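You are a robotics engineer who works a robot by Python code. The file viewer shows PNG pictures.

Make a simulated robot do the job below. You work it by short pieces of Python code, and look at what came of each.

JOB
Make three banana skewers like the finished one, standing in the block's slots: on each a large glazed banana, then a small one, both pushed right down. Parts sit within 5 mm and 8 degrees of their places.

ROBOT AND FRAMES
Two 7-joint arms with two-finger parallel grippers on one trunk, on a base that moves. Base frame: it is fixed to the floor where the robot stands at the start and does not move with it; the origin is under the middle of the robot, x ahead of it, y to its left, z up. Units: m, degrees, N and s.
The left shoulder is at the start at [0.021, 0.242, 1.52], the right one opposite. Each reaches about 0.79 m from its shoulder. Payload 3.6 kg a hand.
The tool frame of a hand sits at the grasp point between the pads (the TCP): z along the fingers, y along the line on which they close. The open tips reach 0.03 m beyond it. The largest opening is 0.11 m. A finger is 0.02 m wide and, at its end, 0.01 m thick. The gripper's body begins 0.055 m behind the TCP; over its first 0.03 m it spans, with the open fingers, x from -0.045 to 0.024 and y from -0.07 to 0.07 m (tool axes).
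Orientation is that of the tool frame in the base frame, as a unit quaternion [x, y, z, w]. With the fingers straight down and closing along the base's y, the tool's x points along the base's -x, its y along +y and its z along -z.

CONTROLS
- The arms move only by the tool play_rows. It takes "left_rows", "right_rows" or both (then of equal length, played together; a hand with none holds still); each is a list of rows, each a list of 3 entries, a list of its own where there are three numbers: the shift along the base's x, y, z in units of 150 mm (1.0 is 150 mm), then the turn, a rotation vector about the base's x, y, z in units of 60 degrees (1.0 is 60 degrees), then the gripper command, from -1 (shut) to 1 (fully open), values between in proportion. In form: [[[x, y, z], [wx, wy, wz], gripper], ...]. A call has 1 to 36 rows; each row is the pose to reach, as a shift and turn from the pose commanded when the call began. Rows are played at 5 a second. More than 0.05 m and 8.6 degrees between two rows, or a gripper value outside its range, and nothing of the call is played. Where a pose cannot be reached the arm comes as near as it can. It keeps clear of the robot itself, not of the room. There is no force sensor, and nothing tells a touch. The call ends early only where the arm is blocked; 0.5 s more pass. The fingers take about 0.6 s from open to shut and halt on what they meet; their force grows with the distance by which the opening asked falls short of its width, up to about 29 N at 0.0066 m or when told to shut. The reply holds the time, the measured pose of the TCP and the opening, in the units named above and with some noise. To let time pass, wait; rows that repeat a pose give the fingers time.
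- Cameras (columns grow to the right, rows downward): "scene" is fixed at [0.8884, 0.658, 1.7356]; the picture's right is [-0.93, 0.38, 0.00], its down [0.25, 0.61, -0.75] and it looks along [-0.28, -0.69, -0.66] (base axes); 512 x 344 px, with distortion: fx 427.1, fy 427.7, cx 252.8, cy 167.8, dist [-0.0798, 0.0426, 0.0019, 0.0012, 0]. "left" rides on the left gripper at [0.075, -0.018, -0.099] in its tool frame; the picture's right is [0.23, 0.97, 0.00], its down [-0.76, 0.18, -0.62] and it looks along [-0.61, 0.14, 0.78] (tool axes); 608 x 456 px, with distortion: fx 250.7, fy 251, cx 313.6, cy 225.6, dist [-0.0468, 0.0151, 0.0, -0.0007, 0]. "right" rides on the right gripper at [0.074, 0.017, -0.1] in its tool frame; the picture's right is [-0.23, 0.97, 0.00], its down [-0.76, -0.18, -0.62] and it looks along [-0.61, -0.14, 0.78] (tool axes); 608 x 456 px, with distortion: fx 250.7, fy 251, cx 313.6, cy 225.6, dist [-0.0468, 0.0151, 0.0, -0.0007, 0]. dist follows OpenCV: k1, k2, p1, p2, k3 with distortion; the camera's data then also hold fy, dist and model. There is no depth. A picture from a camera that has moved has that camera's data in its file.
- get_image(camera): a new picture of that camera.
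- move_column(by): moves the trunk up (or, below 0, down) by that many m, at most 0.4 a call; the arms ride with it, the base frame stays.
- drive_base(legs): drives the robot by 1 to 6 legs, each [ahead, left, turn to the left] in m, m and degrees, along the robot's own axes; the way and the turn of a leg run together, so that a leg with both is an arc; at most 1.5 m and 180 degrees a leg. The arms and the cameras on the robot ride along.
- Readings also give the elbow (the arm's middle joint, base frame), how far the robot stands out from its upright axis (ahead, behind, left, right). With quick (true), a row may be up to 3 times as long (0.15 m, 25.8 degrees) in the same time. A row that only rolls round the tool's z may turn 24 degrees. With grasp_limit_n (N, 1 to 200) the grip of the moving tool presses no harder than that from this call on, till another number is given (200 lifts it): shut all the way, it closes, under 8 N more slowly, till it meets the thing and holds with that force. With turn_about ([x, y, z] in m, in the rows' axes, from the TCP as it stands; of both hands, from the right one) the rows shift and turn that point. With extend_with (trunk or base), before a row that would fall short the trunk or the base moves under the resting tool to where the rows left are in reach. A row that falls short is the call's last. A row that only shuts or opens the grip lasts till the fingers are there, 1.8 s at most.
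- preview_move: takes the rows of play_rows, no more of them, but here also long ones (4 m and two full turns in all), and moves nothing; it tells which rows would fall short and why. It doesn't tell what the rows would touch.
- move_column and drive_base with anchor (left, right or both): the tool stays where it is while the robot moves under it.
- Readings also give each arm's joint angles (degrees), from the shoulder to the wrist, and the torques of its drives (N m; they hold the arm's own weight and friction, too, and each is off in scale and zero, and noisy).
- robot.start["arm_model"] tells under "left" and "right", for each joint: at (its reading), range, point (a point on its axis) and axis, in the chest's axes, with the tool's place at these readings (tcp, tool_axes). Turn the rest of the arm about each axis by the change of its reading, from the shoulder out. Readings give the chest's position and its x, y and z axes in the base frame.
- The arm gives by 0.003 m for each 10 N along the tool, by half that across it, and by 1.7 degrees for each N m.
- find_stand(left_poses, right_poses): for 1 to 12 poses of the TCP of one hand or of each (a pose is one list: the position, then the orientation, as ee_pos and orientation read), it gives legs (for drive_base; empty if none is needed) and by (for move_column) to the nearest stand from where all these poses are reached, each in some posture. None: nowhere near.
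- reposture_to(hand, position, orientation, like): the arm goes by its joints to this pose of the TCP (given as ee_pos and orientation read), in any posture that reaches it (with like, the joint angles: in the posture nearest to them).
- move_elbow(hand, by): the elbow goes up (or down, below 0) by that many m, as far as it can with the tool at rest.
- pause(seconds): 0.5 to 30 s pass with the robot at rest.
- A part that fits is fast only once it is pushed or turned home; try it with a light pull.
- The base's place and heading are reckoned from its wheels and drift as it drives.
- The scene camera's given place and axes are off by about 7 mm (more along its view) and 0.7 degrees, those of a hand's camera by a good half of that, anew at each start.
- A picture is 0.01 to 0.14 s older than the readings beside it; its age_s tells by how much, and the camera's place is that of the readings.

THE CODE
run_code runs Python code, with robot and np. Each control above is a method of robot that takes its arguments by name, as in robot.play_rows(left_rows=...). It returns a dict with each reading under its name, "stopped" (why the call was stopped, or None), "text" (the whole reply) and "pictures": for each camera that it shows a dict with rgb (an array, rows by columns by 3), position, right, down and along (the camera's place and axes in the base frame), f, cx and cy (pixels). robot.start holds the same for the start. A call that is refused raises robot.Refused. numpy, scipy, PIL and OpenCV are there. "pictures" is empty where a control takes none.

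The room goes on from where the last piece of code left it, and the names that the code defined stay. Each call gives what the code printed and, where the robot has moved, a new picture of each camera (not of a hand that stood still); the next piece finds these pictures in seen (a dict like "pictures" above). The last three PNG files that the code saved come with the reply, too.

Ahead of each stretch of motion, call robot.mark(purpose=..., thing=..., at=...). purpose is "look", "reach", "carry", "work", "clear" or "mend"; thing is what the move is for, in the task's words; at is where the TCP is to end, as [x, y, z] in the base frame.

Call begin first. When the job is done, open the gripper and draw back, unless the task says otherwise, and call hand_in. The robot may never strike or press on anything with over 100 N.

Request:
begin()

```text
The code runs in /workdir/runs/start0.
time_s: 0.0
left_ee_pos: [0.4105, 0.0257, 1.0992]
left_orientation: [0.0, 1.0, 0.001, -0.002]
left_grip_width: 0.11
left_joint angles: [24.3, -8.4, -31.4, 78.9, 53.2, -130.4, 80.6]
left_joint torques: [10.6, -5.44, 1.02, 4.73, 0.13, -0.04, 0.05]
left_elbow: [0.1667, 0.1814, 1.2519]
right_ee_pos: [0.4355, -0.3681, 1.1059]
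right_orientation: [0.0, 1.0, 0.0, 0.0]
right_grip_width: 0.11
right_joint angles: [44.4, 52.4, -63.4, 83.5, 91.6, -90.5, 54.5]
right_joint torques: [12.1, 7.04, 6.3, 2.08, -0.01, 0.03, -0.02]
right_elbow: [0.1763, -0.4712, 1.378]
trunk travel left (down, up): [-0.634, 0.13]
robot x, y, heading: [0.0001, 0.0005, -0.3]
stands out: [0.494, 0.271, 0.302, 0.546]
chest position: [0.0014, -0.0009, 1.5206]
chest axes: [[1.0, 0.0, -0.0043], [0.0, 1.0, 0.0002], [0.0043, -0.0002, 1.0]]
at 0 s; pictures: scene, right, left
```

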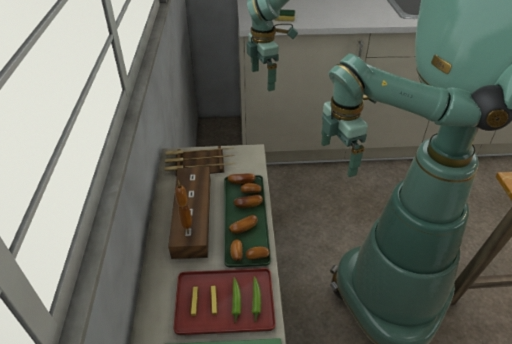

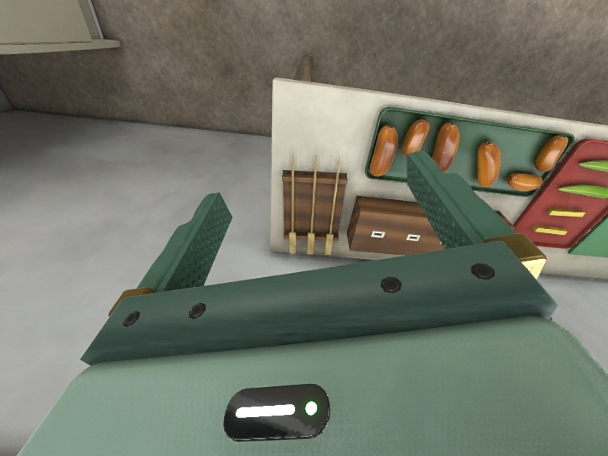

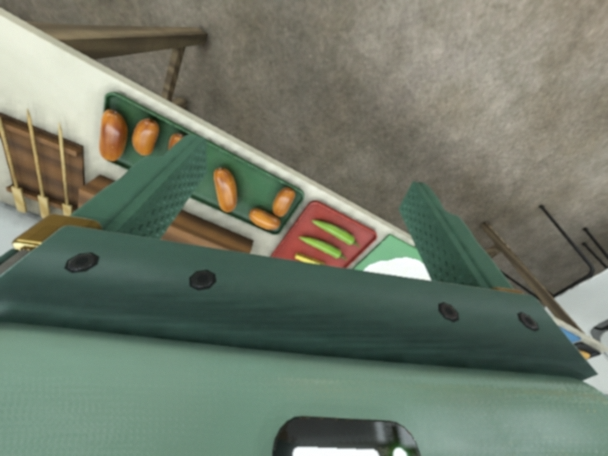

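```python
import cv2, json
from PIL import Image
st=robot.start
print(st.keys())
print(st['text'])
for k,v in st['pictures'].items():
    print(k,{a:(b if a!='rgb' else b.shape) for a,b in v.items()})
print(st['arm_model'])
def zoom(img,box,s,name):
    x0,y0,x1,y1=box
    c=img[y0:y1,x0:x1]
    c=cv2.resize(c,None,fx=s,fy=s,interpolation=cv2.INTER_CUBIC)
    Image.fromarray(c).save(name)
zoom(st['pictures']['scene']['rgb'],(140,130,300,344),5,'a.png')
zoom(st['pictures']['right']['rgb'],(260,80,608,290),4,'b.png')
zoom(st['pictures']['left']['rgb'],(0,70,400,290),3,'c.png')
```

```text
dict_keys(['stopped', 'text', 'time_s', 'left_ee_pos', 'left_orientation', 'left_grip_width', 'left_joint angles', 'left_joint torques', 'left_elbow', 'right_ee_pos', 'right_orientation', 'right_grip_width', 'right_joint angles', 'right_joint torques', 'right_elbow', 'trunk travel left (down, up)', 'robot x, y, heading', 'stands out', 'chest position', 'chest axes', 'pictures', 'arm_model'])
time_s: 0.0
left_ee_pos: [0.4105, 0.0257, 1.0992]
left_orientation: [0.0, 1.0, 0.001, -0.002]
left_grip_width: 0.11
left_joint angles: [24.3, -8.4, -31.4, 78.9, 53.2, -130.4, 80.6]
left_joint torques: [10.6, -5.44, 1.02, 4.73, 0.13, -0.04, 0.05]
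left_elbow: [0.1667, 0.1814, 1.2519]
right_ee_pos: [0.4355, -0.3681, 1.1059]
right_orientation: [0.0, 1.0, 0.0, 0.0]
right_grip_width: 0.11
right_joint angles: [44.4, 52.4, -63.4, 83.5, 91.6, -90.5, 54.5]
right_joint torques: [12.1, 7.04, 6.3, 2.08, -0.01, 0.03, -0.02]
right_elbow: [0.1763, -0.4712, 1.378]
trunk travel left (down, up): [-0.634, 0.13]
robot x, y, heading: [0.0001, 0.0005, -0.3]
stands out: [0.494, 0.271, 0.302, 0.546]
chest position: [0.0014, -0.0009, 1.5206]
chest axes: [[1.0, 0.0, -0.0043], [0.0, 1.0, 0.0002], [0.0043, -0.0002, 1.0]]
scene {'position': array([0.8884, 0.658 , 1.7356]), 'right': array([-0.9264,  0.3766,  0.    ]), 'down': array([ 0.2497,  0.6141, -0.7487]), 'along': array([-0.282 , -0.6936, -0.6629]), 'f': 427.1, 'cx': 252.8, 'cy': 167.8, 'fy': 427.7, 'dist': array([-0.0798,  0.0426,  0.0019,  0.0012,  0.    ]), 'model': 'radial', 'age_s': 0.091, 'rgb': (344, 512, 3)}
right {'position': array([ 0.3614, -0.3499,  1.2046]), 'right': array([ 0.2255,  0.9742, -0.001 ]), 'down': array([ 0.7616, -0.1758,  0.6237]), 'along': array([ 0.6074, -0.1414, -0.7817]), 'f': 250.7, 'cx': 313.6, 'cy': 225.6, 'fy': 251.0, 'dist': array([-0.0468,  0.0151,  0.    , -0.0007,  0.    ]), 'model': 'radial', 'age_s': 0.023, 'rgb': (456, 608, 3)}
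left {'position': array([0.3352, 0.0089, 1.2007]), 'right': array([-2.272e-01,  9.738e-01, -3.000e-04]), 'down': array([0.7618, 0.1779, 0.6229]), 'along': array([ 0.6066,  0.1413, -0.7824]), 'f': 250.7, 'cx': 313.6, 'cy': 225.6, 'fy': 251.0, 'dist': array([-0.0468,  0.0151,  0.    , -0.0007,  0.    ]), 'model': 'radial', 'age_s': 0.018, 'rgb': (456, 608, 3)}
{'left': {'at': [24.34, -8.35, -31.45, 78.86, 53.18, -130.4, 80.64], 'range': [[-66.0, 170.0], [-23.0, 147.0], [-147.0, 147.0], [2.0, 144.0], [-164.0, 164.0], [-164.0, 164.0], [-172.0, 172.0]], 'point': [[0.0195, 0.174, 0.0002], [0.0195, 0.242, 0.0002], [0.0576, 0.2284, -0.0842], [0.1685, 0.1816, -0.2687], [0.2507, 0.1311, -0.2749], [0.4095, 0.0264, -0.2281], [0.4097, 0.0264, -0.2831]], 'axis': [[0.0, -1.0, 0.0002], [0.911, 0.0001, 0.4124], [-0.408, 0.1454, 0.9013], [-0.5264, -0.8441, -0.1021], [-0.8107, 0.5345, -0.239], [-0.8563, -0.1409, 0.4969], [-0.0038, 0.0001, 1.0]], 'slides': [False, False, False, False, False, False, False], 'tcp': [0.4102, 0.0264, -0.4181], 'tool_axes': [[-1.0, -0.0001, -0.0038], [-0.0001, 1.0, -0.0001], [0.0038, -0.0001, -1.0]]}, 'right': {'at': [44.39, 52.44, -63.36, 83.52, 91.56, -90.5, 54.53], 'range': [[-66.0, 170.0], [-23.0, 147.0], [-147.0, 147.0], [2.0, 144.0], [-164.0, 164.0], [-164.0, 164.0], [-172.0, 172.0]], 'point': [[0.0194, -0.1734, 0.0003], [0.0194, -0.2414, 0.0003], [0.0594, -0.3156, -0.0404], [0.1763, -0.4729, -0.1411], [0.2652, -0.456, -0.1753], [0.4334, -0.3675, -0.2224], [0.4337, -0.3676, -0.2774]], 'axis': [[0.0, -1.0, 0.0002], [-0.7144, -0.0001, -0.6998], [0.4266, -0.7928, -0.4353], [0.3898, -0.2732, 0.8794], [0.8591, 0.4519, -0.2404], [0.7077, -0.5026, -0.4965], [0.0044, -0.0011, -1.0]], 'slides': [False, False, False, False, False, False, False], 'tcp': [0.4343, -0.3677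, -0.4124], 'tool_axes': [[-1.0, -0.0006, -0.0044], [-0.0006, 1.0, -0.0011], [0.0044, -0.0011, -1.0]]}}
at 0 s; pictures: a.png, b.png, c.png
```

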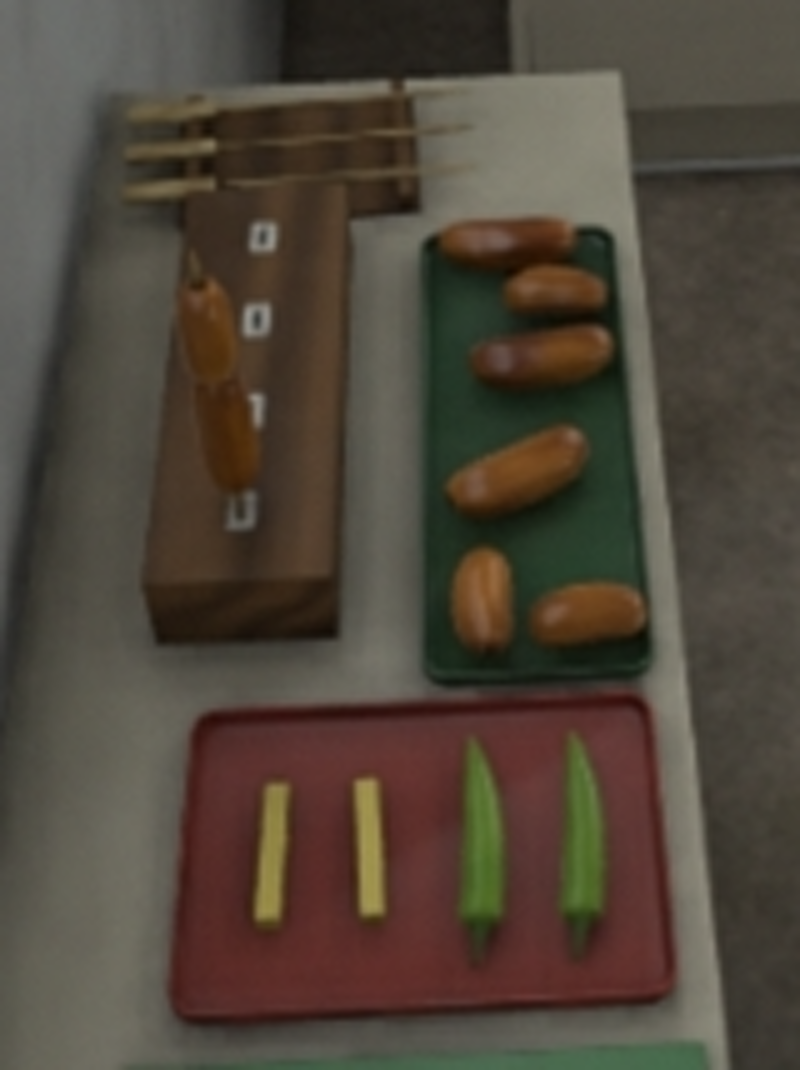

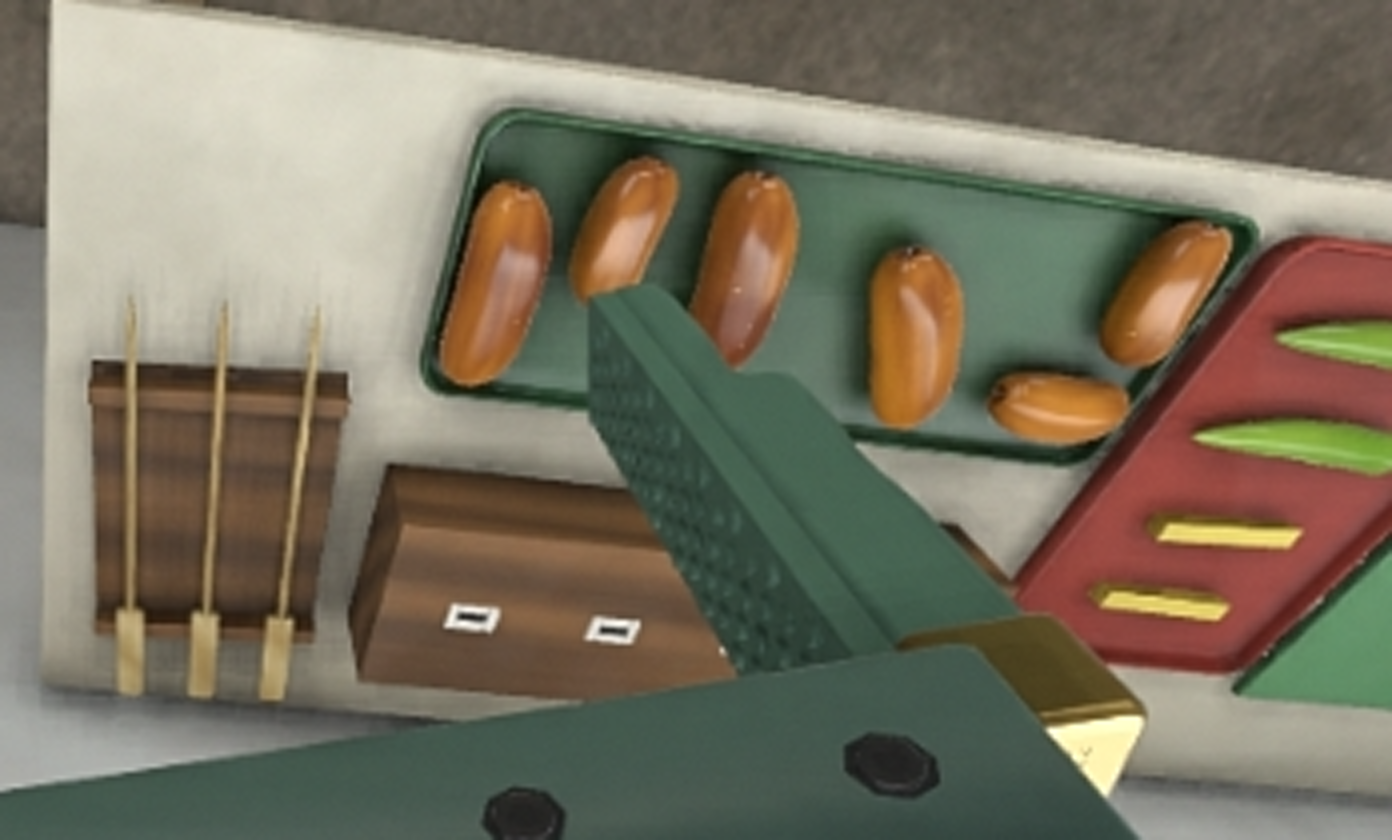

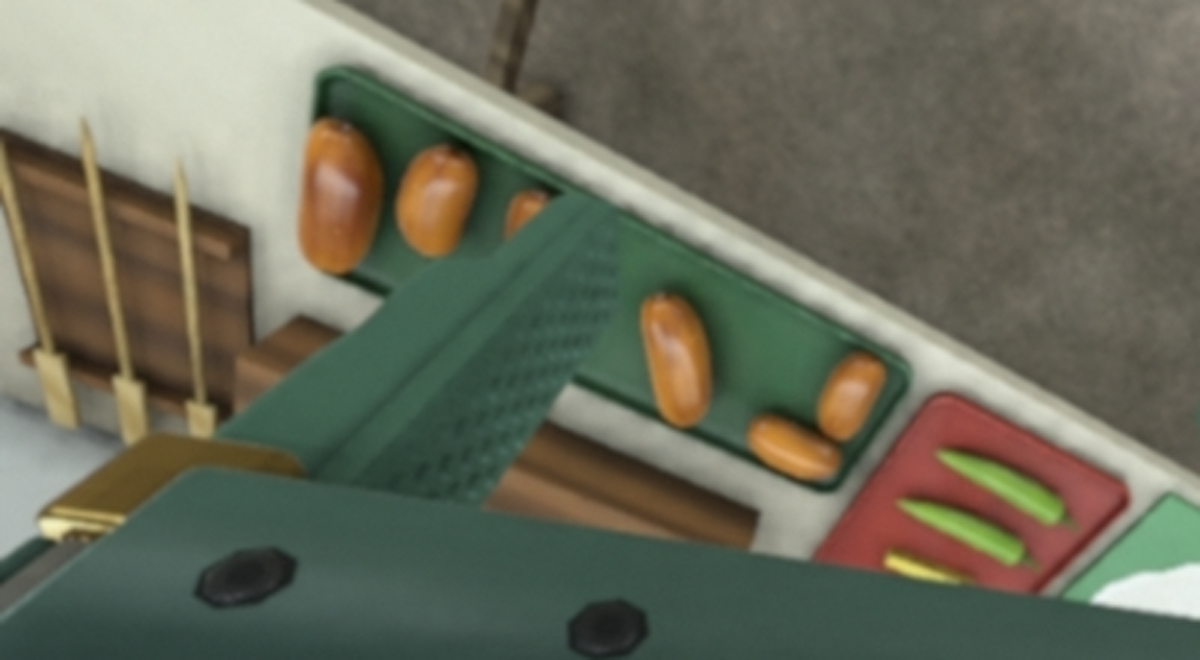

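```python
from scipy.spatial.transform import Rotation as Rot
from scipy.optimize import least_squares
np.set_printoptions(precision=4,suppress=True,linewidth=160)
def Kof(p): return np.array([[p['f'],0,p['cx']],[0,p.get('fy',p['f']),p['cy']],[0,0,1.]])
def Rof(p):
    R=np.array([p['right'],p['down'],p['along']],float).T
    u,s,vt=np.linalg.svd(R); return u@vt
def ray(p,uv):
    n=cv2.undistortPointsIter(np.array([[uv]],float),Kof(p),np.array(p['dist'],float),None,None,(3,50,1e-9))[0,0]
    d=Rof(p)@np.array([n[0],n[1],1.]); return np.array(p['position'],float),d/np.linalg.norm(d)
def proj(p,X):
    X=np.atleast_2d(np.array(X,float)); c=(X-np.array(p['position']))@Rof(p)
    uv,_=cv2.projectPoints(c,np.zeros(3),np.zeros(3),Kof(p),np.array(p['dist'],float)); return uv[:,0].squeeze()
def onz(p,uv,z):
    o,d=ray(p,uv); return o+d*(z-o[2])/d[2]
def tri(obs):
    A=np.zeros((3,3));b=np.zeros(3)
    for p,uv in obs:
        o,d=ray(p,uv);M=np.eye(3)-np.outer(d,d);A+=M;b+=M@o
    X=np.linalg.solve(A,b)
    return X,[np.round(proj(p,X)-np.array(uv),1) for p,uv in obs]
P0=st['pictures']
S=lambda x,y:(P0['scene'],(140+(x+.5)/5-.5,130+(y+.5)/5-.5))
Rr=lambda x,y:(P0['right'],(260+(x+.5)/4-.5,80+(y+.5)/4-.5))
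L=lambda x,y:(P0['left'],((x+.5)/3-.5,70+(y+.5)/3-.5))
pts={'slot1':[S(263,237),Rr(472,618)],'slot2':[S(257,320),Rr(613,630)],
'tablecorner':[S(620,72),Rr(52,-3)],
'tip2':[S(473,127),Rr(224,301),L(83,118)],'tip3':[S(473,167),Rr(318,304),L(180,160)],'tip1':[S(470,91),Rr(132,297)],
'h1':[S(127,114),Rr(130,694)],'h2':[S(124,154),Rr(202,696),L(135,443)],'h3':[S(123,194),Rr(272,698)],
'h1s':[S(215,106),Rr(130,611)],'h2s':[S(215,146),Rr(205,614),L(127,379)],'h3s':[S(215,185),Rr(280,618),L(201,404)],
'blk_top_near_R':[S(347,183),Rr(404,523)],
'blk_bot_near_L':[S(338,636),L(758,513)],
'b1':[S(508,243),Rr(497,283),L(340,195)],'b2':[S(555,289),Rr(625,232),L(437,200)],'b3':[S(542,357),Rr(745,268)],
'b4':[S(518,472),Rr(915,337),L(675,360)],'b5':[S(483,600),Rr(1060,407),L(794,448)],'b6':[S(588,613),Rr(1166,294),L(851,396)],
'okra1':[S(572,733),Rr(1277,338),L(936,453)],'okra2':[S(472,738),Rr(1195,436),L(897,503)],
}
for k,v in pts.items(): print(k,*tri(v))
```

```text
slot1 [ 0.6955 -0.3033  0.8419] [array([1.1, 0.8]), array([-1. ,  1.9])]
slot2 [ 0.7189 -0.2361  0.8414] [array([1.1, 0.7]), array([-0.9,  1.7])]
tablecorner [ 0.4054 -0.4213  0.8002] [array([0.8, 0.2]), array([-0.5,  2.3])]
tip2 [ 0.5244 -0.3885  0.8097] [array([1.8, 0.9]), array([-2.3,  0.9]), array([0.5, 3.5])]
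tip3 [ 0.5368 -0.3514  0.8074] [array([2.2, 1. ]), array([-2.5,  1.7]), array([0.2, 3.1])]
tip1 [ 0.5159 -0.423   0.8136] [array([1.1, 0.6]), array([-1. ,  2.6])]
h1 [ 0.7407 -0.4903  0.8089] [array([1.2, 1.3]), array([-1.3,  2.4])]
h2 [ 0.7499 -0.4541  0.806 ] [array([1.8, 1. ]), array([-2.5,  1.3]), array([1.8, 2.2])]
h3 [ 0.7621 -0.4132  0.8076] [array([1.2, 1.1]), array([-1.1,  2.1])]
h1s [ 0.6822 -0.4735  0.8102] [array([1.5, 1.3]), array([-1.5,  2.9])]
h2s [ 0.6917 -0.4371  0.8071] [array([1.6, 1.2]), array([-2.1,  1.6]), array([0.7, 1.8])]
h3s [ 0.7024 -0.3988  0.8071] [array([1.6, 1.2]), array([-1.9,  1.2]), array([0.1, 1.8])]
blk_top_near_R [ 0.632  -0.3295  0.8436] [array([1.3, 0.8]), array([-1.2,  2.4])]
blk_bot_near_L [ 0.7354 -0.0425  0.783 ] [array([0.9, 1. ]), array([-1.4,  0.8])]
b1 [ 0.5416 -0.2767  0.8052] [array([2. , 0.9]), array([-2.4, -0.3]), array([-0.6,  4.2])]
b2 [ 0.5309 -0.2247  0.8073] [array([1.8, 0.9]), array([-1.9, -0.1]), array([-1.3,  3.4])]
b3 [ 0.5609 -0.1751  0.8085] [array([1.4, 0.3]), array([-1.4,  2.5])]
b4 [ 0.6054 -0.0983  0.8037] [array([1.7, 0.7]), array([-2. , -0.7]), array([-0.9,  3.1])]
b5 [ 0.6572 -0.0214  0.802 ] [array([1.2, 1. ]), array([-0.7, -1.2]), array([-1.8,  2.4])]
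b6 [0.6077 0.0087 0.8024] [array([1.4, 1.1]), array([-0.2, -1.6]), array([-2.3,  2.6])]
okra1 [0.644  0.0718 0.7966] [array([1. , 1.1]), array([ 0.6, -2.1]), array([-2.4,  2.4])]
okra2 [0.6931 0.0549 0.7962] [array([0.9, 1.1]), array([ 0.4, -1.3]), array([-2. ,  1.7])]
at 0 s; pictures: none, as the robot has not moved
```

```python
ang=np.radians(-18.5)
U=np.array([np.cos(ang),np.sin(ang),0]);V=np.array([-np.sin(ang),np.cos(ang),0]);Z=np.array([0,0,1.])
uvz=lambda X:np.array([X@U,X@V,X[2]])
for k,v in pts.items(): print(k,uvz(tri(v)[0]))
print('far corner',uvz(onz(*Rr(42,684),0.785)), uvz(onz(*Rr(1392,800),0.785)))
print('near',uvz(onz(*Rr(52,-3),0.785)),uvz(onz(*Rr(1392,180),0.785)))
for n,q in dict(s3=(250,411),s4=(241,511),s1=(263,237),s2=(257,320)).items(): print(n,uvz(onz(*S(*q),0.8415)))
s4=onz(*S(241,511),0.8415)
for h in np.arange(0,0.22,0.02): print(round(h,2),(proj(P0['scene'],s4+[0,0,h])-[140,130]+.5)*5-.5)
# average several scene frames to lower the grain
ims=[robot.get_image(camera='scene')['pictures']['scene']['rgb'].astype(float) for i in range(8)]
sc0=np.mean(ims,0)
zoom(np.clip(sc0*1.6,0,255).astype(np.uint8),(160,140,280,270),9,'a.png')
zoom(np.clip(sc0*1.3,0,255).astype(np.uint8),(230,0,512,344),3,'b.png')
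zoom(np.clip(sc0*1.3,0,255).astype(np.uint8),(230,0,390,190),6,'c.png')
```

```text
slot1 [ 0.7558 -0.0669  0.8419]
slot2 [0.7566 0.0042 0.8414]
tablecorner [ 0.5181 -0.2709  0.8002]
tip2 [ 0.6205 -0.202   0.8097]
tip3 [ 0.6206 -0.1629  0.8074]
tip1 [ 0.6234 -0.2375  0.8136]
h1 [ 0.858  -0.2299  0.8089]
h2 [ 0.8552 -0.1927  0.806 ]
h3 [ 0.8538 -0.15    0.8076]
h1s [ 0.7971 -0.2326  0.8102]
h2s [ 0.7947 -0.195   0.8071]
h3s [ 0.7927 -0.1553  0.8071]
blk_top_near_R [ 0.7039 -0.1119  0.8436]
blk_bot_near_L [0.7109 0.1931 0.783 ]
b1 [ 0.6014 -0.0906  0.8052]
b2 [ 0.5747 -0.0446  0.8073]
b3 [0.5875 0.0119 0.8085]
b4 [0.6053 0.0989 0.8037]
b5 [0.63   0.1882 0.802 ]
b6 [0.5736 0.2011 0.8024]
okra1 [0.588  0.2724 0.7966]
okra2 [0.6399 0.2719 0.7962]
far corner [ 0.871  -0.2794  0.785 ] [0.8965 0.6243 0.785 ]
near [ 0.5174 -0.2721  0.785 ] [0.5259 0.2821 0.785 ]
s3 [0.7607 0.0742 0.8415]
s4 [0.7622 0.1475 0.8415]
s1 [ 0.7594 -0.0711  0.8415]
s2 [0.7599 0.0013 0.8415]
0.0 [241. 511.]
0.02 [237.1587 486.762 ]
0.04 [233.2332 461.941 ]
0.06 [229.2211 436.5174]
0.08 [225.1198 410.4707]
0.1 [220.9267 383.7795]
0.12 [216.639  356.4215]
0.14 [212.254  328.3737]
0.16 [207.7687 299.6121]
0.18 [203.1802 270.1115]
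0.2 [198.4853 239.8459]
at 0 s; pictures: a.png, b.png, c.png
```

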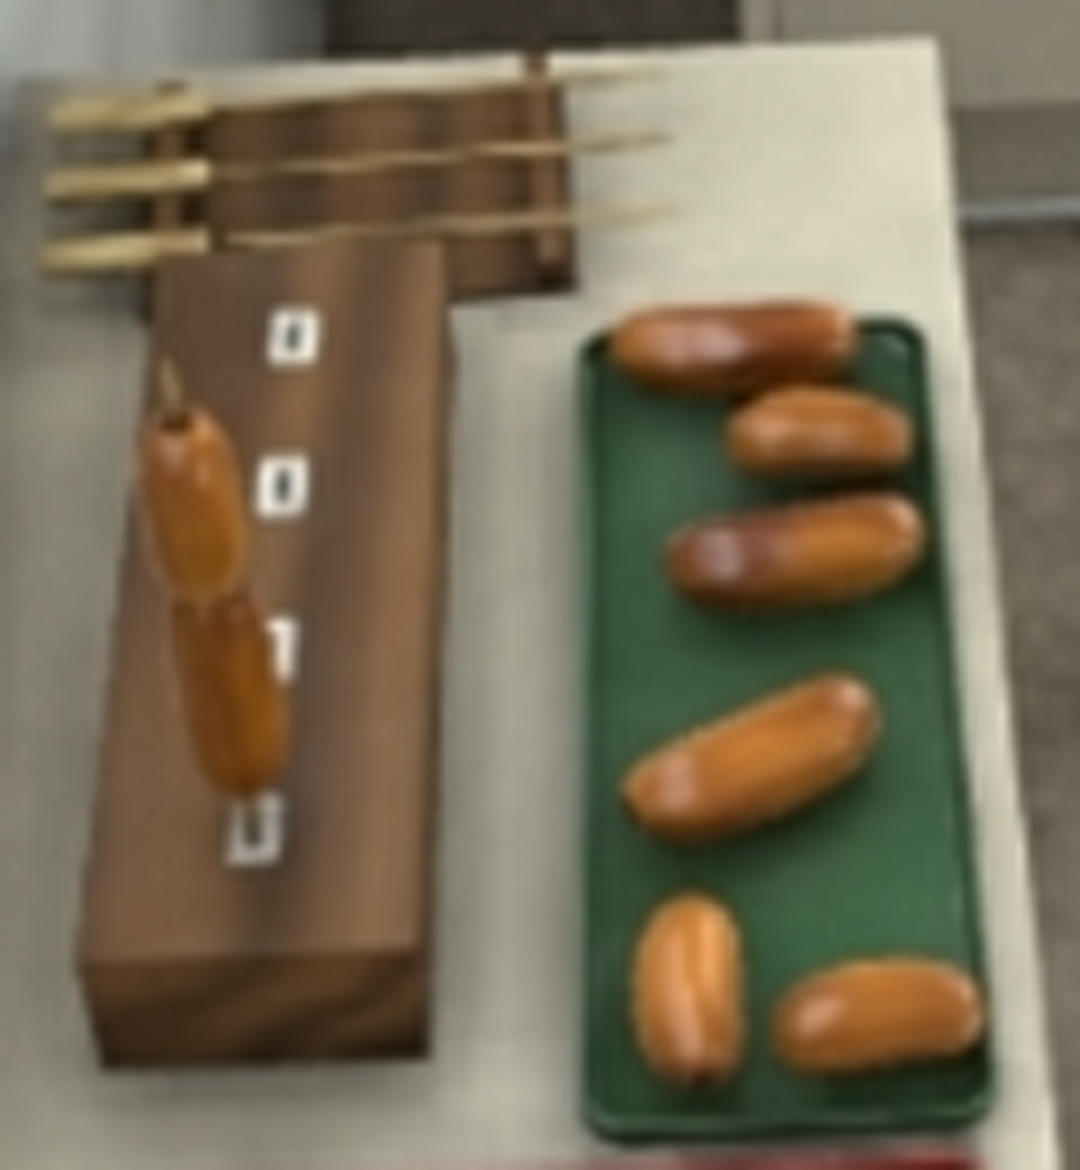

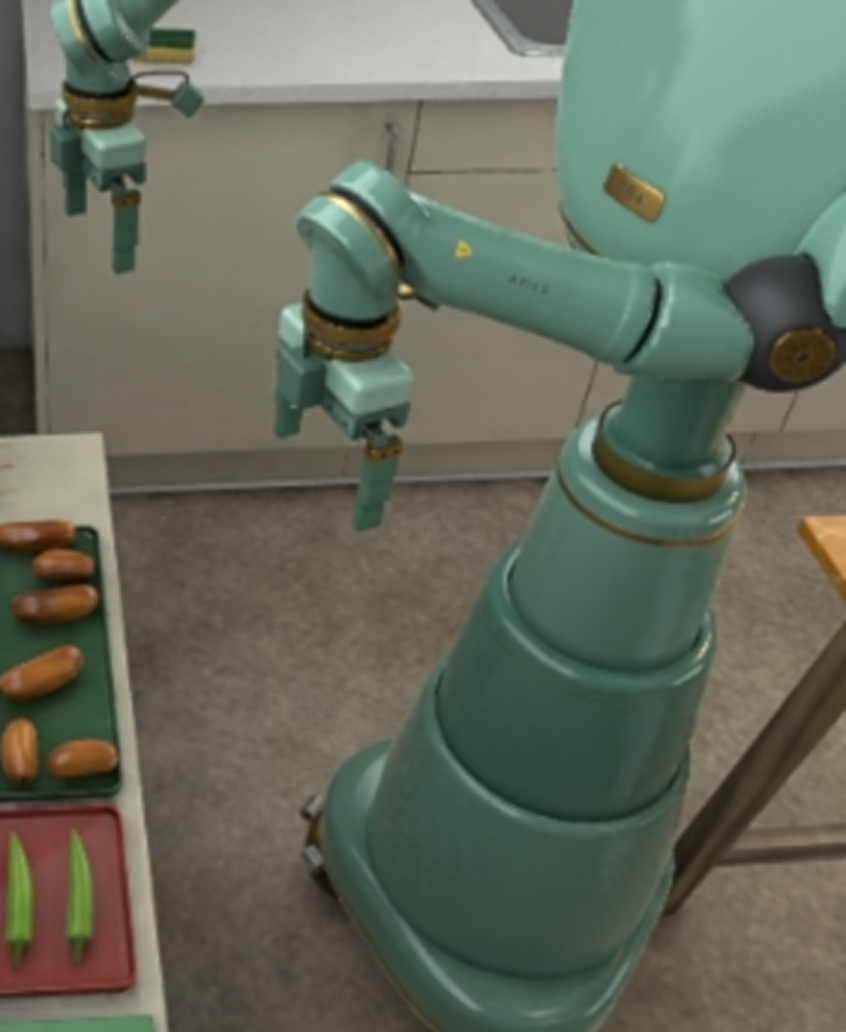

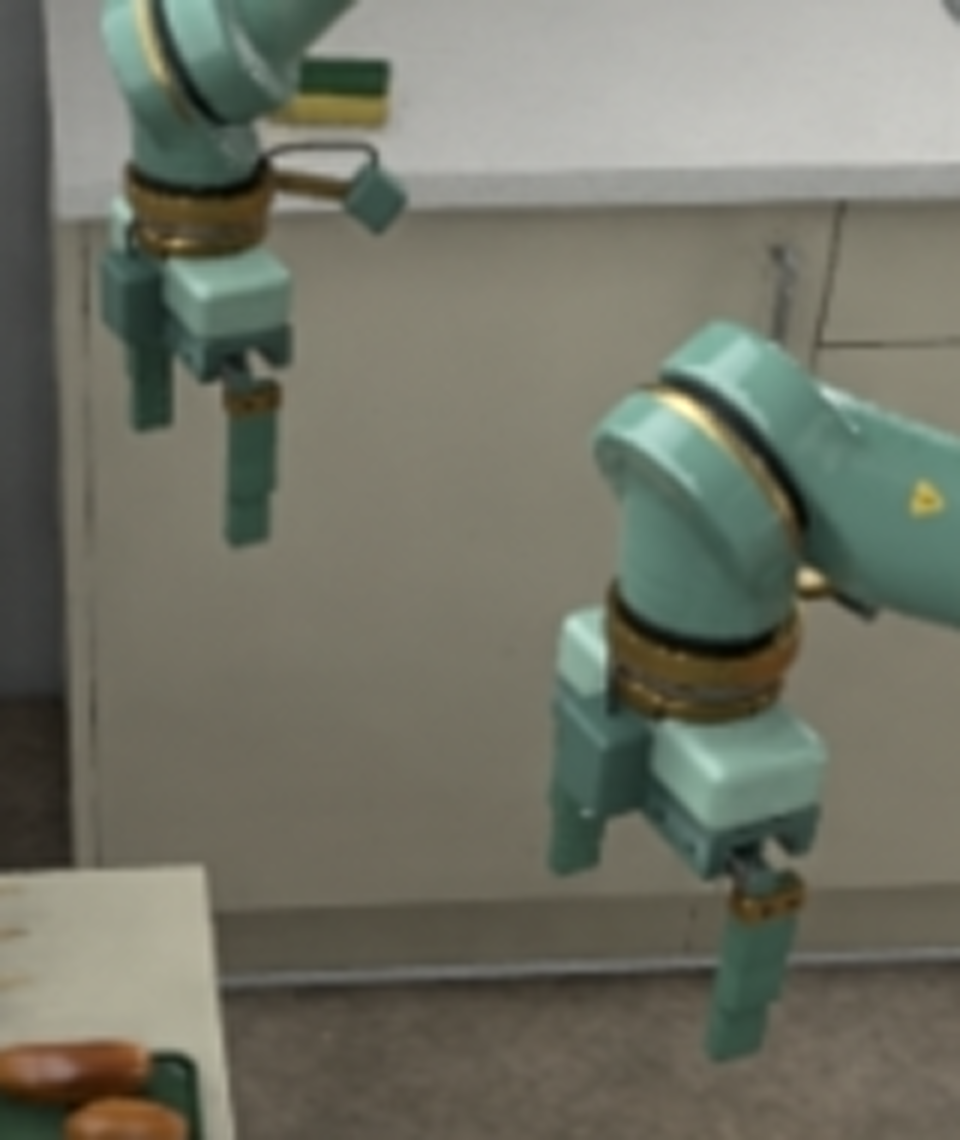

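```python
AM=st['arm_model']
def fk_chest(hand,q):
    m=AM[hand];R=np.eye(3);t=np.zeros(3);pts_=[];axs=[]
    for i in range(7):
        a=np.array(m['axis'][i]);a=a/np.linalg.norm(a);p=np.array(m['point'][i])
        pts_.append(R@p+t);axs.append(R@a)
        Ri=Rot.from_rotvec(a*np.radians(q[i]-m['at'][i])).as_matrix()
        t=R@(p-Ri@p)+t;R=R@Ri
    return R@np.array(m['tcp'])+t,R@np.array(m['tool_axes']).T,np.array(pts_),np.array(axs)
def ik_step(hand,q,p,R,iters=60,qref=None):
    q=np.array(q,float);rg=np.array(AM[hand]['range'])
    for it in range(iters):
        x,Rc,P,A=fk_chest(hand,q)
        e=np.r_[p-x,0.3*Rot.from_matrix(R@Rc.T).as_rotvec()]
        if np.linalg.norm(e)<2e-4: break
        J=np.vstack([np.cross(A,x-P).T,0.3*A.T])
        dq=J.T@np.linalg.solve(J@J.T+1e-4*np.eye(6),e)
        dq=np.degrees(dq); dq*=min(1,15/np.abs(dq).max())
        q=np.clip(q+dq,rg[:,0]+2,rg[:,1]-2)
    return q,np.linalg.norm(e)
def Rtool(a,yaw=0,cam='below',U_=None):
    # fingers pitched a degrees below the horizon, heading U turned by yaw; camera below (robot side) or on top
    U_=U if U_ is None else U_
    f=Rot.from_euler('z',yaw,degrees=True).apply(U_);a=np.radians(a)
    z=np.cos(a)*f-np.sin(a)*Z; x=-np.sin(a)*f-np.cos(a)*Z
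    if cam=='top': x=-x
    return np.array([x,np.cross(z,x),z]).T
W=lambda u,v,z:u*U+v*V+z*Z
Rch=np.array([U,V,Z]).T
def test(hand,stand,seq,q0=None):
    c=W(*stand);q=np.array(AM[hand]['at']) if q0 is None else q0
    x,R,_,_=fk_chest(hand,q)
    for name,p,Rt,roll in seq:
        pc=Rch.T@(p-c);Rc=Rch.T@Rt
        Rz=lambda d:Rot.from_euler('z',d,degrees=True).as_matrix()
        rv=Rot.from_matrix(Rc@Rz(-roll)@R.T).as_rotvec();worst=0
        for s in np.linspace(0,1,25)[1:]:
            q,e=ik_step(hand,q,x+s*(pc-x),Rot.from_rotvec(s*rv).as_matrix()@R@Rz(s*roll));worst=max(worst,e)
        x,R=pc,Rc
        P=fk_chest(hand,q)[2]
        print(hand,name,np.round(q),'err %.4f worst %.4f'%(e,worst),'elbow',P[3]+[stand[0],stand[1],stand[2]],'reach %.3f'%np.linalg.norm(P[5]-P[1]))
stand=(0.20,-0.03,1.25)
for roll in (-180,180):
  test('right',stand,[('pre',W(.72,-.19,.97),Rtool(60,0,'top'),roll),('pick',W(.76,-.155,.83),Rtool(60,0,'top'),0),('up',W(.74,-.155,1.0),Rtool(60,0,'top'),0),('over3',W(.737,.075,.97),Rtool(30),-roll),('in3',W(.737,.075,.88),Rtool(30),0),('in1',W(.737,-.07,.88),Rtool(30),0)])
test('left',stand,[('b4',W(.61,.1,.82),Rtool(105,-25),0),('top3',W(.74,.075,1.09),Rtool(15,-10),0),('down3',W(.74,.075,.90),Rtool(15,-10),0),('b6',W(.578,.2,.82),Rtool(105,0),0),('b5',W(.63,.188,.82),Rtool(105,-90),0),('b3',W(.59,.012,.82),Rtool(105,0),0),('b1',W(.605,-.09,.82),Rtool(105,0),0),('top1',W(.74,-.07,1.09),Rtool(15,-15),0),('down1',W(.74,-.07,.90),Rtool(15,-15),0)])
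print('leg foot',uvz(onz(P0['right'],(308,58),0)),uvz(onz(P0['left'],(203,36),0)),uvz(onz(P0['left'],(183,103),0)),uvz(onz(P0['left'],(485,225),0)))
print('base front',uvz(onz(P0['scene'],(331,275),0.04)),uvz(onz(P0['scene'],(338,275),0.15)),uvz(onz(P0['scene'],(352,320),0.1)))
```

```text
right pre [ 63.  36. -75. 100.  70. -93. -88.] err 0.0000 worst 0.0000 elbow [ 0.4633 -0.4301  1.1339] reach 0.430
right pick [  54.   20.  -80.   69.   52.  -69. -100.] err 0.0001 worst 0.0001 elbow [ 0.4691 -0.3511  1.0785] reach 0.527
right up [ 67.  29. -74.  95.  74. -98. -87.] err 0.0001 worst 0.0001 elbow [ 0.4866 -0.3966  1.1449] reach 0.449
right over3 [ 37. -16. -54.  69.  -5. -83.  85.] err 0.0000 worst 0.0000 elbow [ 0.4112 -0.1626  1.0276] reach 0.528
right in3 [ 37. -17. -61.  51. -14. -69.  96.] err 0.0001 worst 0.0001 elbow [ 0.4069 -0.157   1.0268] reach 0.566
right in1 [ 30.   8. -57.  82.  -4. -71.  86.] err 0.0001 worst 0.0001 elbow [ 0.3875 -0.2925  0.9866] reach 0.491
right pre [  34.  -21.   26.  106.   -7. -110.  170.] err 0.2439 worst 0.2439 elbow [ 0.4073 -0.1717  1.0202] reach 0.408
right pick [ 32. -21.  34.  77. -17. -73. 170.] err 0.2125 worst 0.2420 elbow [ 0.3955 -0.1748  1.0098] reach 0.506
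right up [  41.  -21.   27.  104.  -14. -114.  170.] err 0.3041 worst 0.3041 elbow [ 0.4339 -0.1721  1.0445] reach 0.415
right over3 [ 48. -10. -71.  69.  12. -90. 101.] err 0.0000 worst 0.2537 elbow [ 0.4517 -0.1881  1.0572] reach 0.528
right in3 [ 46. -14. -79.  51.   3. -75. 108.] err 0.0001 worst 0.0001 elbow [ 0.4372 -0.1702  1.049 ] reach 0.566
right in1 [ 43.  14. -76.  82.   7. -77. 104.] err 0.0000 worst 0.0001 elbow [ 0.4339 -0.3189  1.0268] reach 0.491
left b4 [  28.   -2.  -24.   73.   72. -151.   61.] err 0.0000 worst 0.0001 elbow [0.3878 0.1904 0.9868] reach 0.517
left top3 [ 27.  14. -33. 115.  12. -73.  53.] err 0.0000 worst 0.0000 elbow [0.3782 0.2741 0.9873] reach 0.373
left down3 [ 14.  13. -36.  90. -24. -36.  64.] err 0.0000 worst 0.0002 elbow [0.3167 0.2646 0.957 ] reach 0.466
left b6 [  21.   17.  -23.   87.   92. -152.   86.] err 0.0000 worst 0.0000 elbow [0.3538 0.2921 0.9787] reach 0.477
left b5 [  30.   20.  -42.   84.   69. -131.   -8.] err 0.0002 worst 0.0002 elbow [0.3884 0.2982 1.0008] reach 0.484
left b3 [  27.  -10.  -25.   70.   68. -145.   87.] err 0.0002 worst 0.0002 elbow [0.3819 0.1439 0.9911] reach 0.526
left b1 [  42.  -21.  -36.   40.   60. -120.   80.] err 0.0006 worst 0.0006 elbow [0.4288 0.0843 1.0552] reach 0.584
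left top1 [ 46.   8. -61. 100.   9. -79.  79.] err 0.0000 worst 0.0001 elbow [0.4557 0.2295 1.0451] reach 0.430
left down1 [ 37.   7. -72.  74. -24. -55.  99.] err 0.0000 worst 0.0002 elbow [0.4144 0.2198 1.005 ] reach 0.513
leg foot [ 0.5474 -0.2318  0.    ] [ 0.5529 -0.2437  0.    ] [ 0.8394 -0.2481  0.    ] [0.5642 1.5235 0.    ]
base front [ 0.1947 -0.2269  0.04  ] [ 0.1924 -0.1512  0.15  ] [0.1661 0.0382 0.1   ]
at 0 s; pictures: none, as the robot has not moved
```

```python
robot.mark(purpose='reach',thing='skewer sticks',at=[0.50,-0.59,1.10])
r=robot.drive_base(legs=[[0.213,-0.065,-18.2]])
print(r['text'])
```

```text
time_s: 3.1
left_ee_pos: [0.6008, -0.2033, 1.1002]
left_orientation: [0.157, 0.988, 0.001, -0.001]
left_grip_width: 0.11
left_joint angles: [24.4, -8.4, -31.5, 78.8, 53.2, -130.4, 80.6]
left_joint torques: [10.11, -5.27, 0.92, 5.18, 0.11, 0.03, 0.05]
left_elbow: [0.4223, 0.0187, 1.2524]
right_ee_pos: [0.5006, -0.5842, 1.1044]
right_orientation: [0.158, 0.987, 0.0, 0.0]
right_grip_width: 0.11
right_joint angles: [44.4, 52.4, -63.3, 83.4, 91.6, -90.5, 54.4]
right_joint torques: [12.04, 7.1, 6.28, 2.28, -0.07, 0.03, 0.01]
right_elbow: [0.2238, -0.6061, 1.377]
trunk travel left (down, up): [-0.634, 0.13]
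robot x, y, heading: [0.2046, -0.1016, -18.1]
stands out: [0.493, 0.298, 0.302, 0.546]
chest position: [0.2046, -0.0996, 1.5208]
chest axes: [[0.9506, -0.3103, -0.004], [0.3103, 0.9506, 0.0], [0.0038, -0.0012, 1.0]]
at 3 s; pictures: scene, right, left
```

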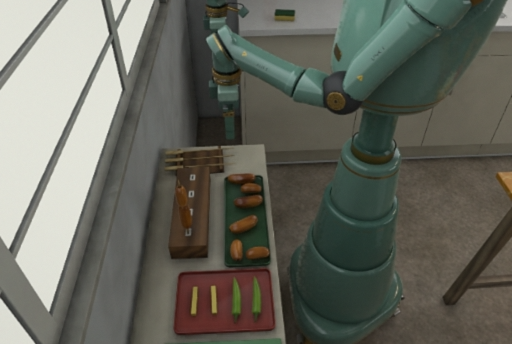

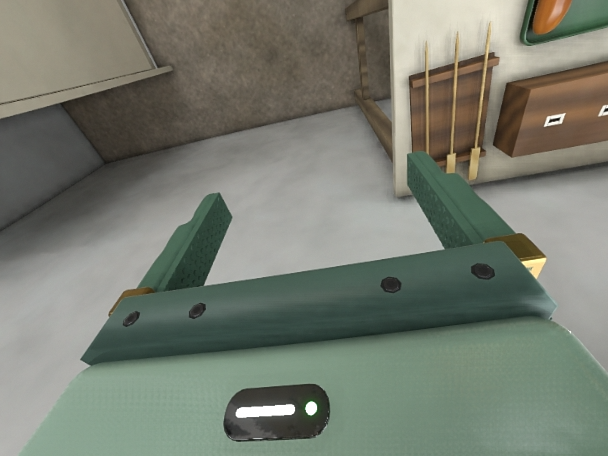

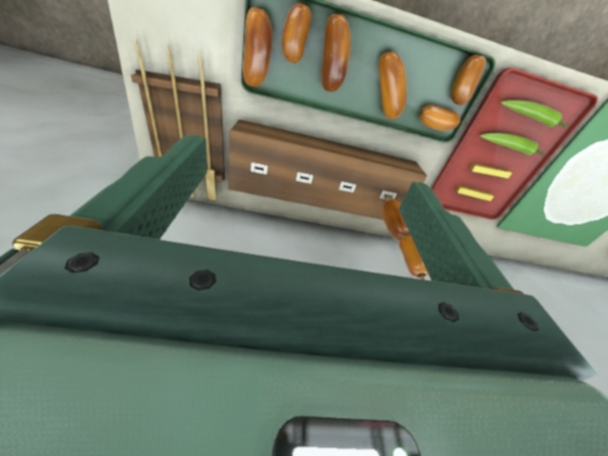

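```python
SN={}
def snap(cam,name=None,n=10):
    rs=[robot.get_image(camera=cam) for i in range(n)]
    ps=[r['pictures'][cam] for r in rs]
    p=dict(ps[0]);p['rgb']=np.clip(np.mean([q['rgb'].astype(float) for q in ps],0)+.5,0,255).astype(np.uint8)
    for k in ('position','right','down','along'): p[k]=np.mean([q[k] for q in ps],0)
    p['sd']=np.std([q['position'] for q in ps],0);p['cam']=cam
    for h in ('left','right'):
        if h+'_ee_pos' in rs[0]:
            p[h+'_p']=np.mean([r[h+'_ee_pos'] for r in rs],0)
            p[h+'_R']=Rot.from_quat([r[h+'_orientation'] for r in rs]).mean().as_matrix()
    p['last']=rs[-1]
    if name: SN[name]=p
    return p
a=snap('left','L1');b=snap('right','R1')
print(a['last']['text']);print(a['sd'],b['sd'])
for i in range(5):
    r=robot.get_image(camera='left');p=r['pictures']['left'];print(r.get('time_s'),r.get('left_ee_pos'),r.get('left_orientation'),p['position'],p['along'])
zoom(a['rgb'],(120,0,520,300),4,'a.png')
zoom(b['rgb'],(380,0,608,200),5,'b.png')
```

```text
taken
[0. 0. 0.] [0. 0. 0.]
None None None [ 0.5245 -0.1952  1.2006] [ 0.6196 -0.0518 -0.7832]
None None None [ 0.5245 -0.1952  1.2006] [ 0.6196 -0.0518 -0.7832]
None None None [ 0.5245 -0.1952  1.2006] [ 0.6196 -0.0518 -0.7832]
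None None None [ 0.5245 -0.1952  1.2006] [ 0.6196 -0.0518 -0.7832]
None None None [ 0.5245 -0.1952  1.2006] [ 0.6196 -0.0518 -0.7832]
at 3 s; pictures: a.png, b.png
```

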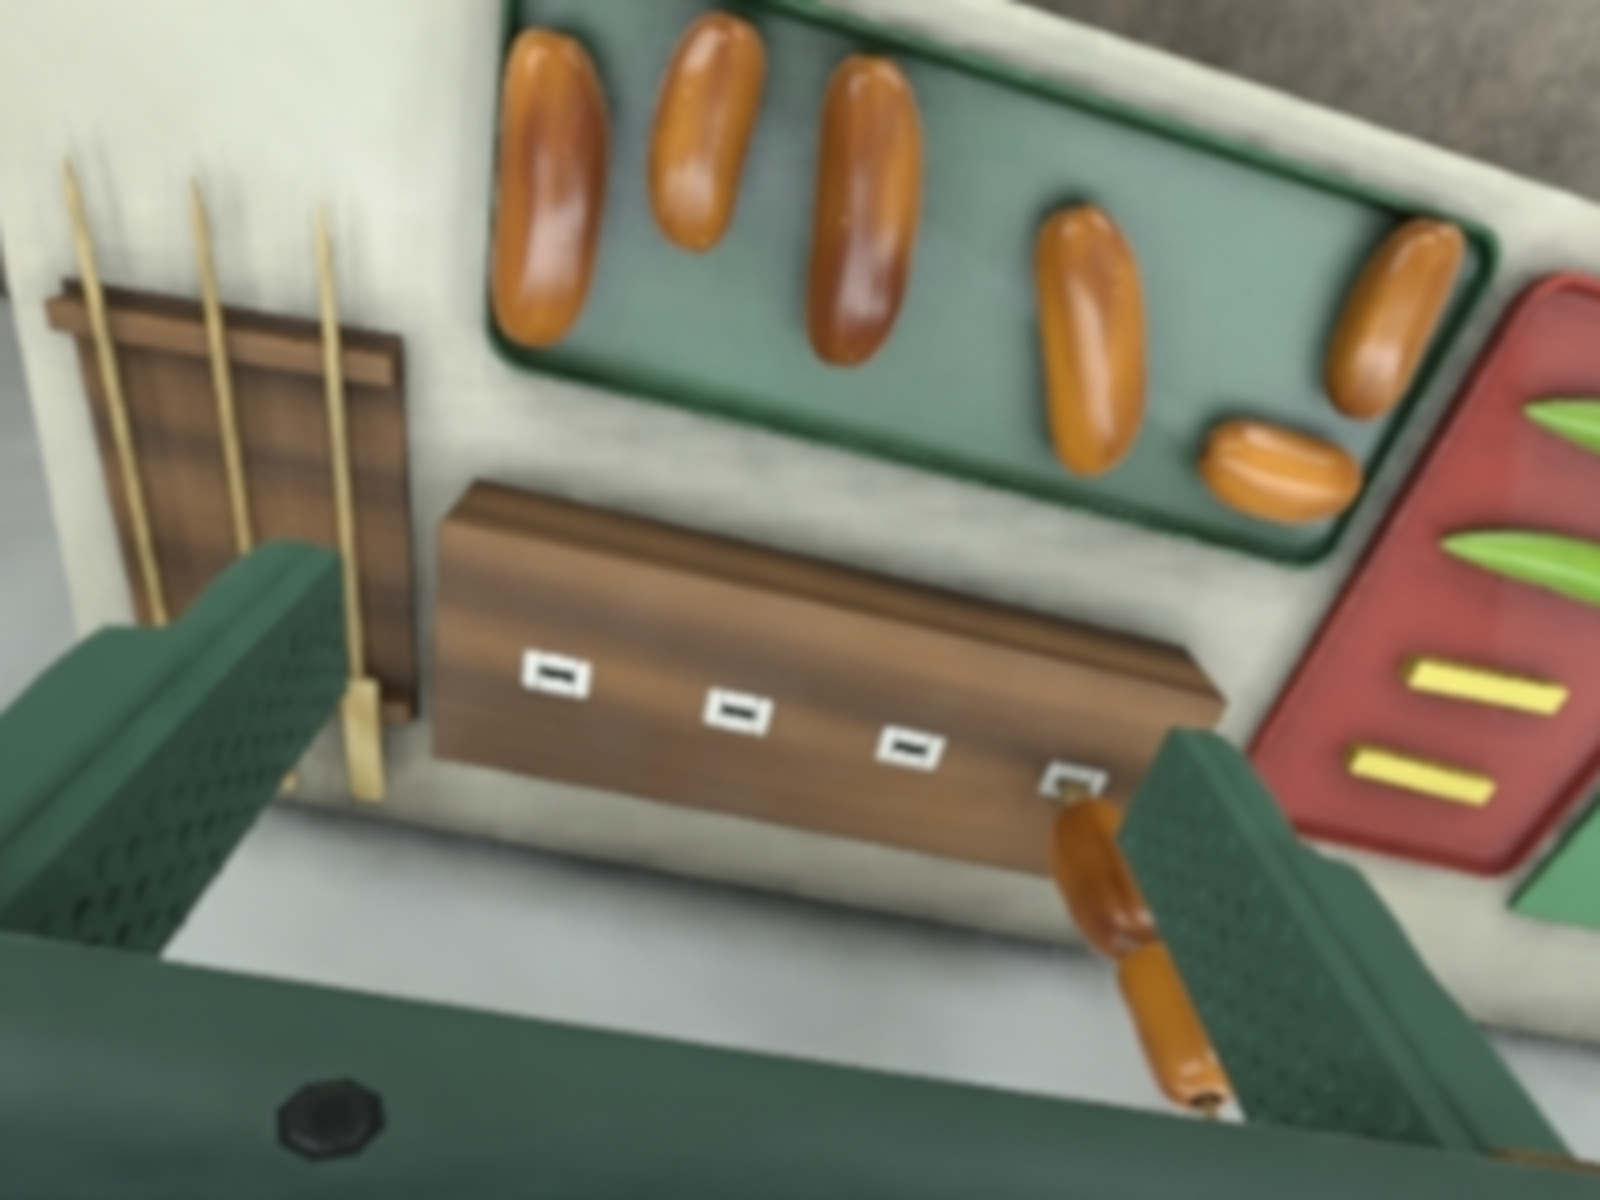

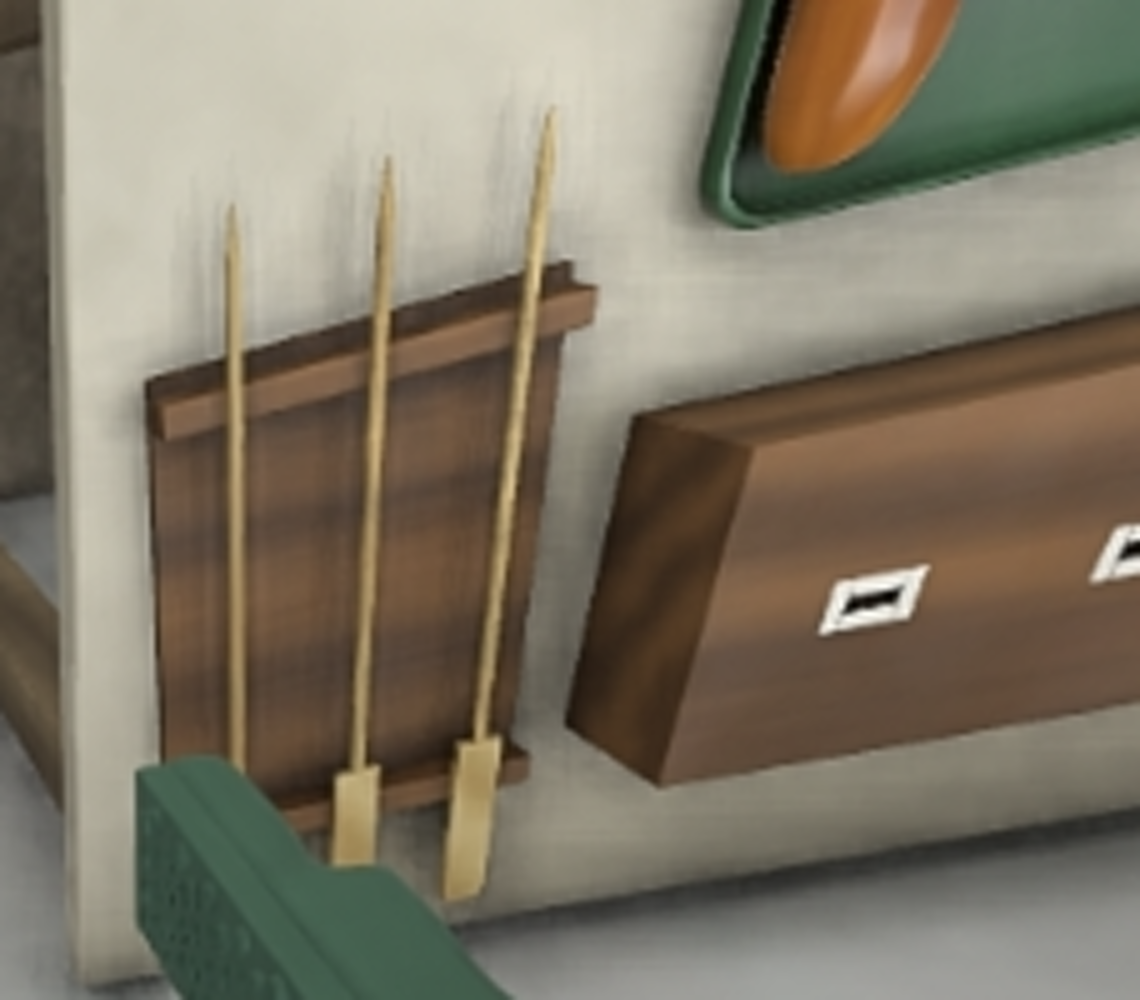

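```python
from scipy.interpolate import PchipInterpolator
def mount(h):
    s=1 if h=='right' else -1;az=np.radians(13.08);pt=np.radians(38.55)
    rt=np.array([-s*np.sin(az),np.cos(az),0]);o=np.array([np.cos(az),s*np.sin(az),0])
    al=-np.sin(pt)*o+np.cos(pt)*Z
    return np.array([0.0745,s*0.0173,-0.0997]),np.array([rt,np.cross(al,rt),al]).T
MT={h:mount(h) for h in('left','right')}
def tool_of(p,h=None):
    h=h or p['cam'];t,M=MT[h];R=Rof(p)@M.T
    return np.array(p['position'])-R@t,R
def cur(h): return tool_of(robot.get_image(camera=h)['pictures'][h],h)
GR={'left':0.11,'right':0.11};LOG=[]
def logit(r):
    for h in('left','right'):
        p=r['pictures'].get(h) or robot.get_image(camera=h)['pictures'][h]
        LOG.append((h,np.array(r[h+'_ee_pos']),Rot.from_quat(r[h+'_orientation']).as_matrix(),np.array(p['position']),Rof(p)))
logit(st);logit(r if 'left_ee_pos' in r else st) if False else None
Rz=lambda d:Rot.from_euler('z',d,degrees=True).as_matrix()
def path(p0,R0,g0,wps,m=400):
    # wps: (pos,R,opening,roll about tool z); smooth curve through them
    P=[p0]+[w[0] for w in wps];Rs=[R0]+[w[1] for w in wps];G=[g0]+[w[2] for w in wps]
    rolls=np.cumsum([0]+[w[3] if len(w)>3 else 0 for w in wps])
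    rv=[Rot.from_matrix(Rs[i]@Rz(-rolls[i])@R0.T).as_rotvec() for i in range(len(P))]
    d=[max(np.linalg.norm(P[i+1]-P[i])/0.04,np.hypot(np.degrees(np.linalg.norm(rv[i+1]-rv[i])),rolls[i+1]-rolls[i])/8,0.05) for i in range(len(P)-1)]
    t=np.r_[0,np.cumsum(d)];f=PchipInterpolator(t/t[-1],np.c_[np.array(P),np.array(rv),rolls,G])
    Y=f(np.linspace(0,1,m))
    return Y[:,:3],Rot.from_rotvec(Y[:,3:6])*Rot.from_matrix(R0)*Rot.from_euler('z',Y[:,6:7],degrees=True),Y[:,7],f
def mkrows(spec,step=0.04,dang=8.0,ease=True,nmin=1):
    st_={h:cur(h) for h in spec};pa={h:path(*st_[h],GR[h],spec[h]) for h in spec}
    c=np.max([np.maximum(np.linalg.norm(np.diff(pa[h][0],axis=0),axis=1)/step,np.degrees((pa[h][1][1:]*pa[h][1][:-1].inv()).magnitude())/dang) for h in spec],0)
    c=np.r_[0,np.cumsum(c+1e-9)];T=c[-1]
    n=max(int(np.ceil(T+(1.5 if ease else 0))),nmin)
    w=np.ones(n)
    if ease and n>=4: w[0]=0.6;w[-1]=0.3;w[-2]=0.65
    s=np.interp(np.cumsum(w)/w.sum()*T,c,np.linspace(0,1,len(c)))
    out={};poses={}
    for h in spec:
        p0,R0=st_[h];Y=pa[h][3](s);rows=[];prev=np.zeros(3);poses[h]=[]
        for y in Y:
            R=Rot.from_rotvec(y[3:6]).as_matrix()@R0@Rz(y[6]);rv=Rot.from_matrix(R@R0.T).as_rotvec()
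            a=np.linalg.norm(rv)
            if a>2.5 and rv@prev<0: rv=rv*(a-2*np.pi)/a
            prev=rv;poses[h].append((y[:3],R))
            rows.append([list(map(float,(y[:3]-p0)/0.15)),list(map(float,np.degrees(rv)/60)),float(np.clip(y[7]/0.055-1,-1,1))])
        out[h+'_rows']=rows
    return out,poses
def rep(r):
    global last;last=r
    print('t',r['time_s'],'stopped',r['stopped'],'chest z',r['chest position'][2])
    for h in('left','right'):
        p,R=cur(h);z=uvz(R[:,2])
        print(h,uvz(p),'a %.1f yaw %.1f'%(np.degrees(np.arctan2(-z[2],np.hypot(z[0],z[1]))),np.degrees(np.arctan2(z[1],z[0]))),'w',r[h+'_grip_width'],r[h+'_joint angles'],'tq',r[h+'_joint torques'])
    logit(r)
def go(spec,preview=False,kw={},**k):
    rows,poses=mkrows(spec,**k)
    if preview:
        print(len(list(rows.values())[0]),'rows');print(robot.preview_move(**rows)['text']);return poses
    r=robot.play_rows(**rows,**kw)
    for h in spec: GR[h]=spec[h][-1][2]
    if r['stopped']: print(r['text'])
    rep(r)
    for h in spec:
        p,R=cur(h);print(h,'miss mm',1000*uvz(p-spec[h][-1][0]),'deg',np.degrees(uvz(Rot.from_matrix(R@spec[h][-1][1].T).as_rotvec())))
    return r
for h in('left','right'): print(h,uvz(cur(h)[0]),cur(h)[1],MT[h][1].T)
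spec={'right':[(W(0.715,-0.185,0.98),Rtool(65,0,'top'),0.04,-180)],'left':[(W(0.62,0.17,1.06),Rtool(72,-20),0.11),(W(0.61,0.27,0.96),Rtool(48,-42),0.11)]}
go(spec,preview=True);
```

```text
left [ 0.6335 -0.0006  1.1008] [[-0.9512  0.3086 -0.0017]
 [ 0.3086  0.9512  0.0017]
 [ 0.0022  0.0011 -1.    ]] [[ 0.2263  0.9741  0.    ]
 [-0.7618  0.177  -0.6232]
 [-0.607   0.141   0.7821]]
right [ 0.6626 -0.3943  1.105 ] [[-0.9501  0.312   0.0008]
 [ 0.312   0.9501  0.    ]
 [-0.0008  0.0003 -1.    ]] [[-0.2263  0.9741  0.    ]
 [-0.7618 -0.177  -0.6232]
 [-0.607  -0.141   0.7821]]
25 rows
every row is in reach
at 3 s; pictures: scene
```

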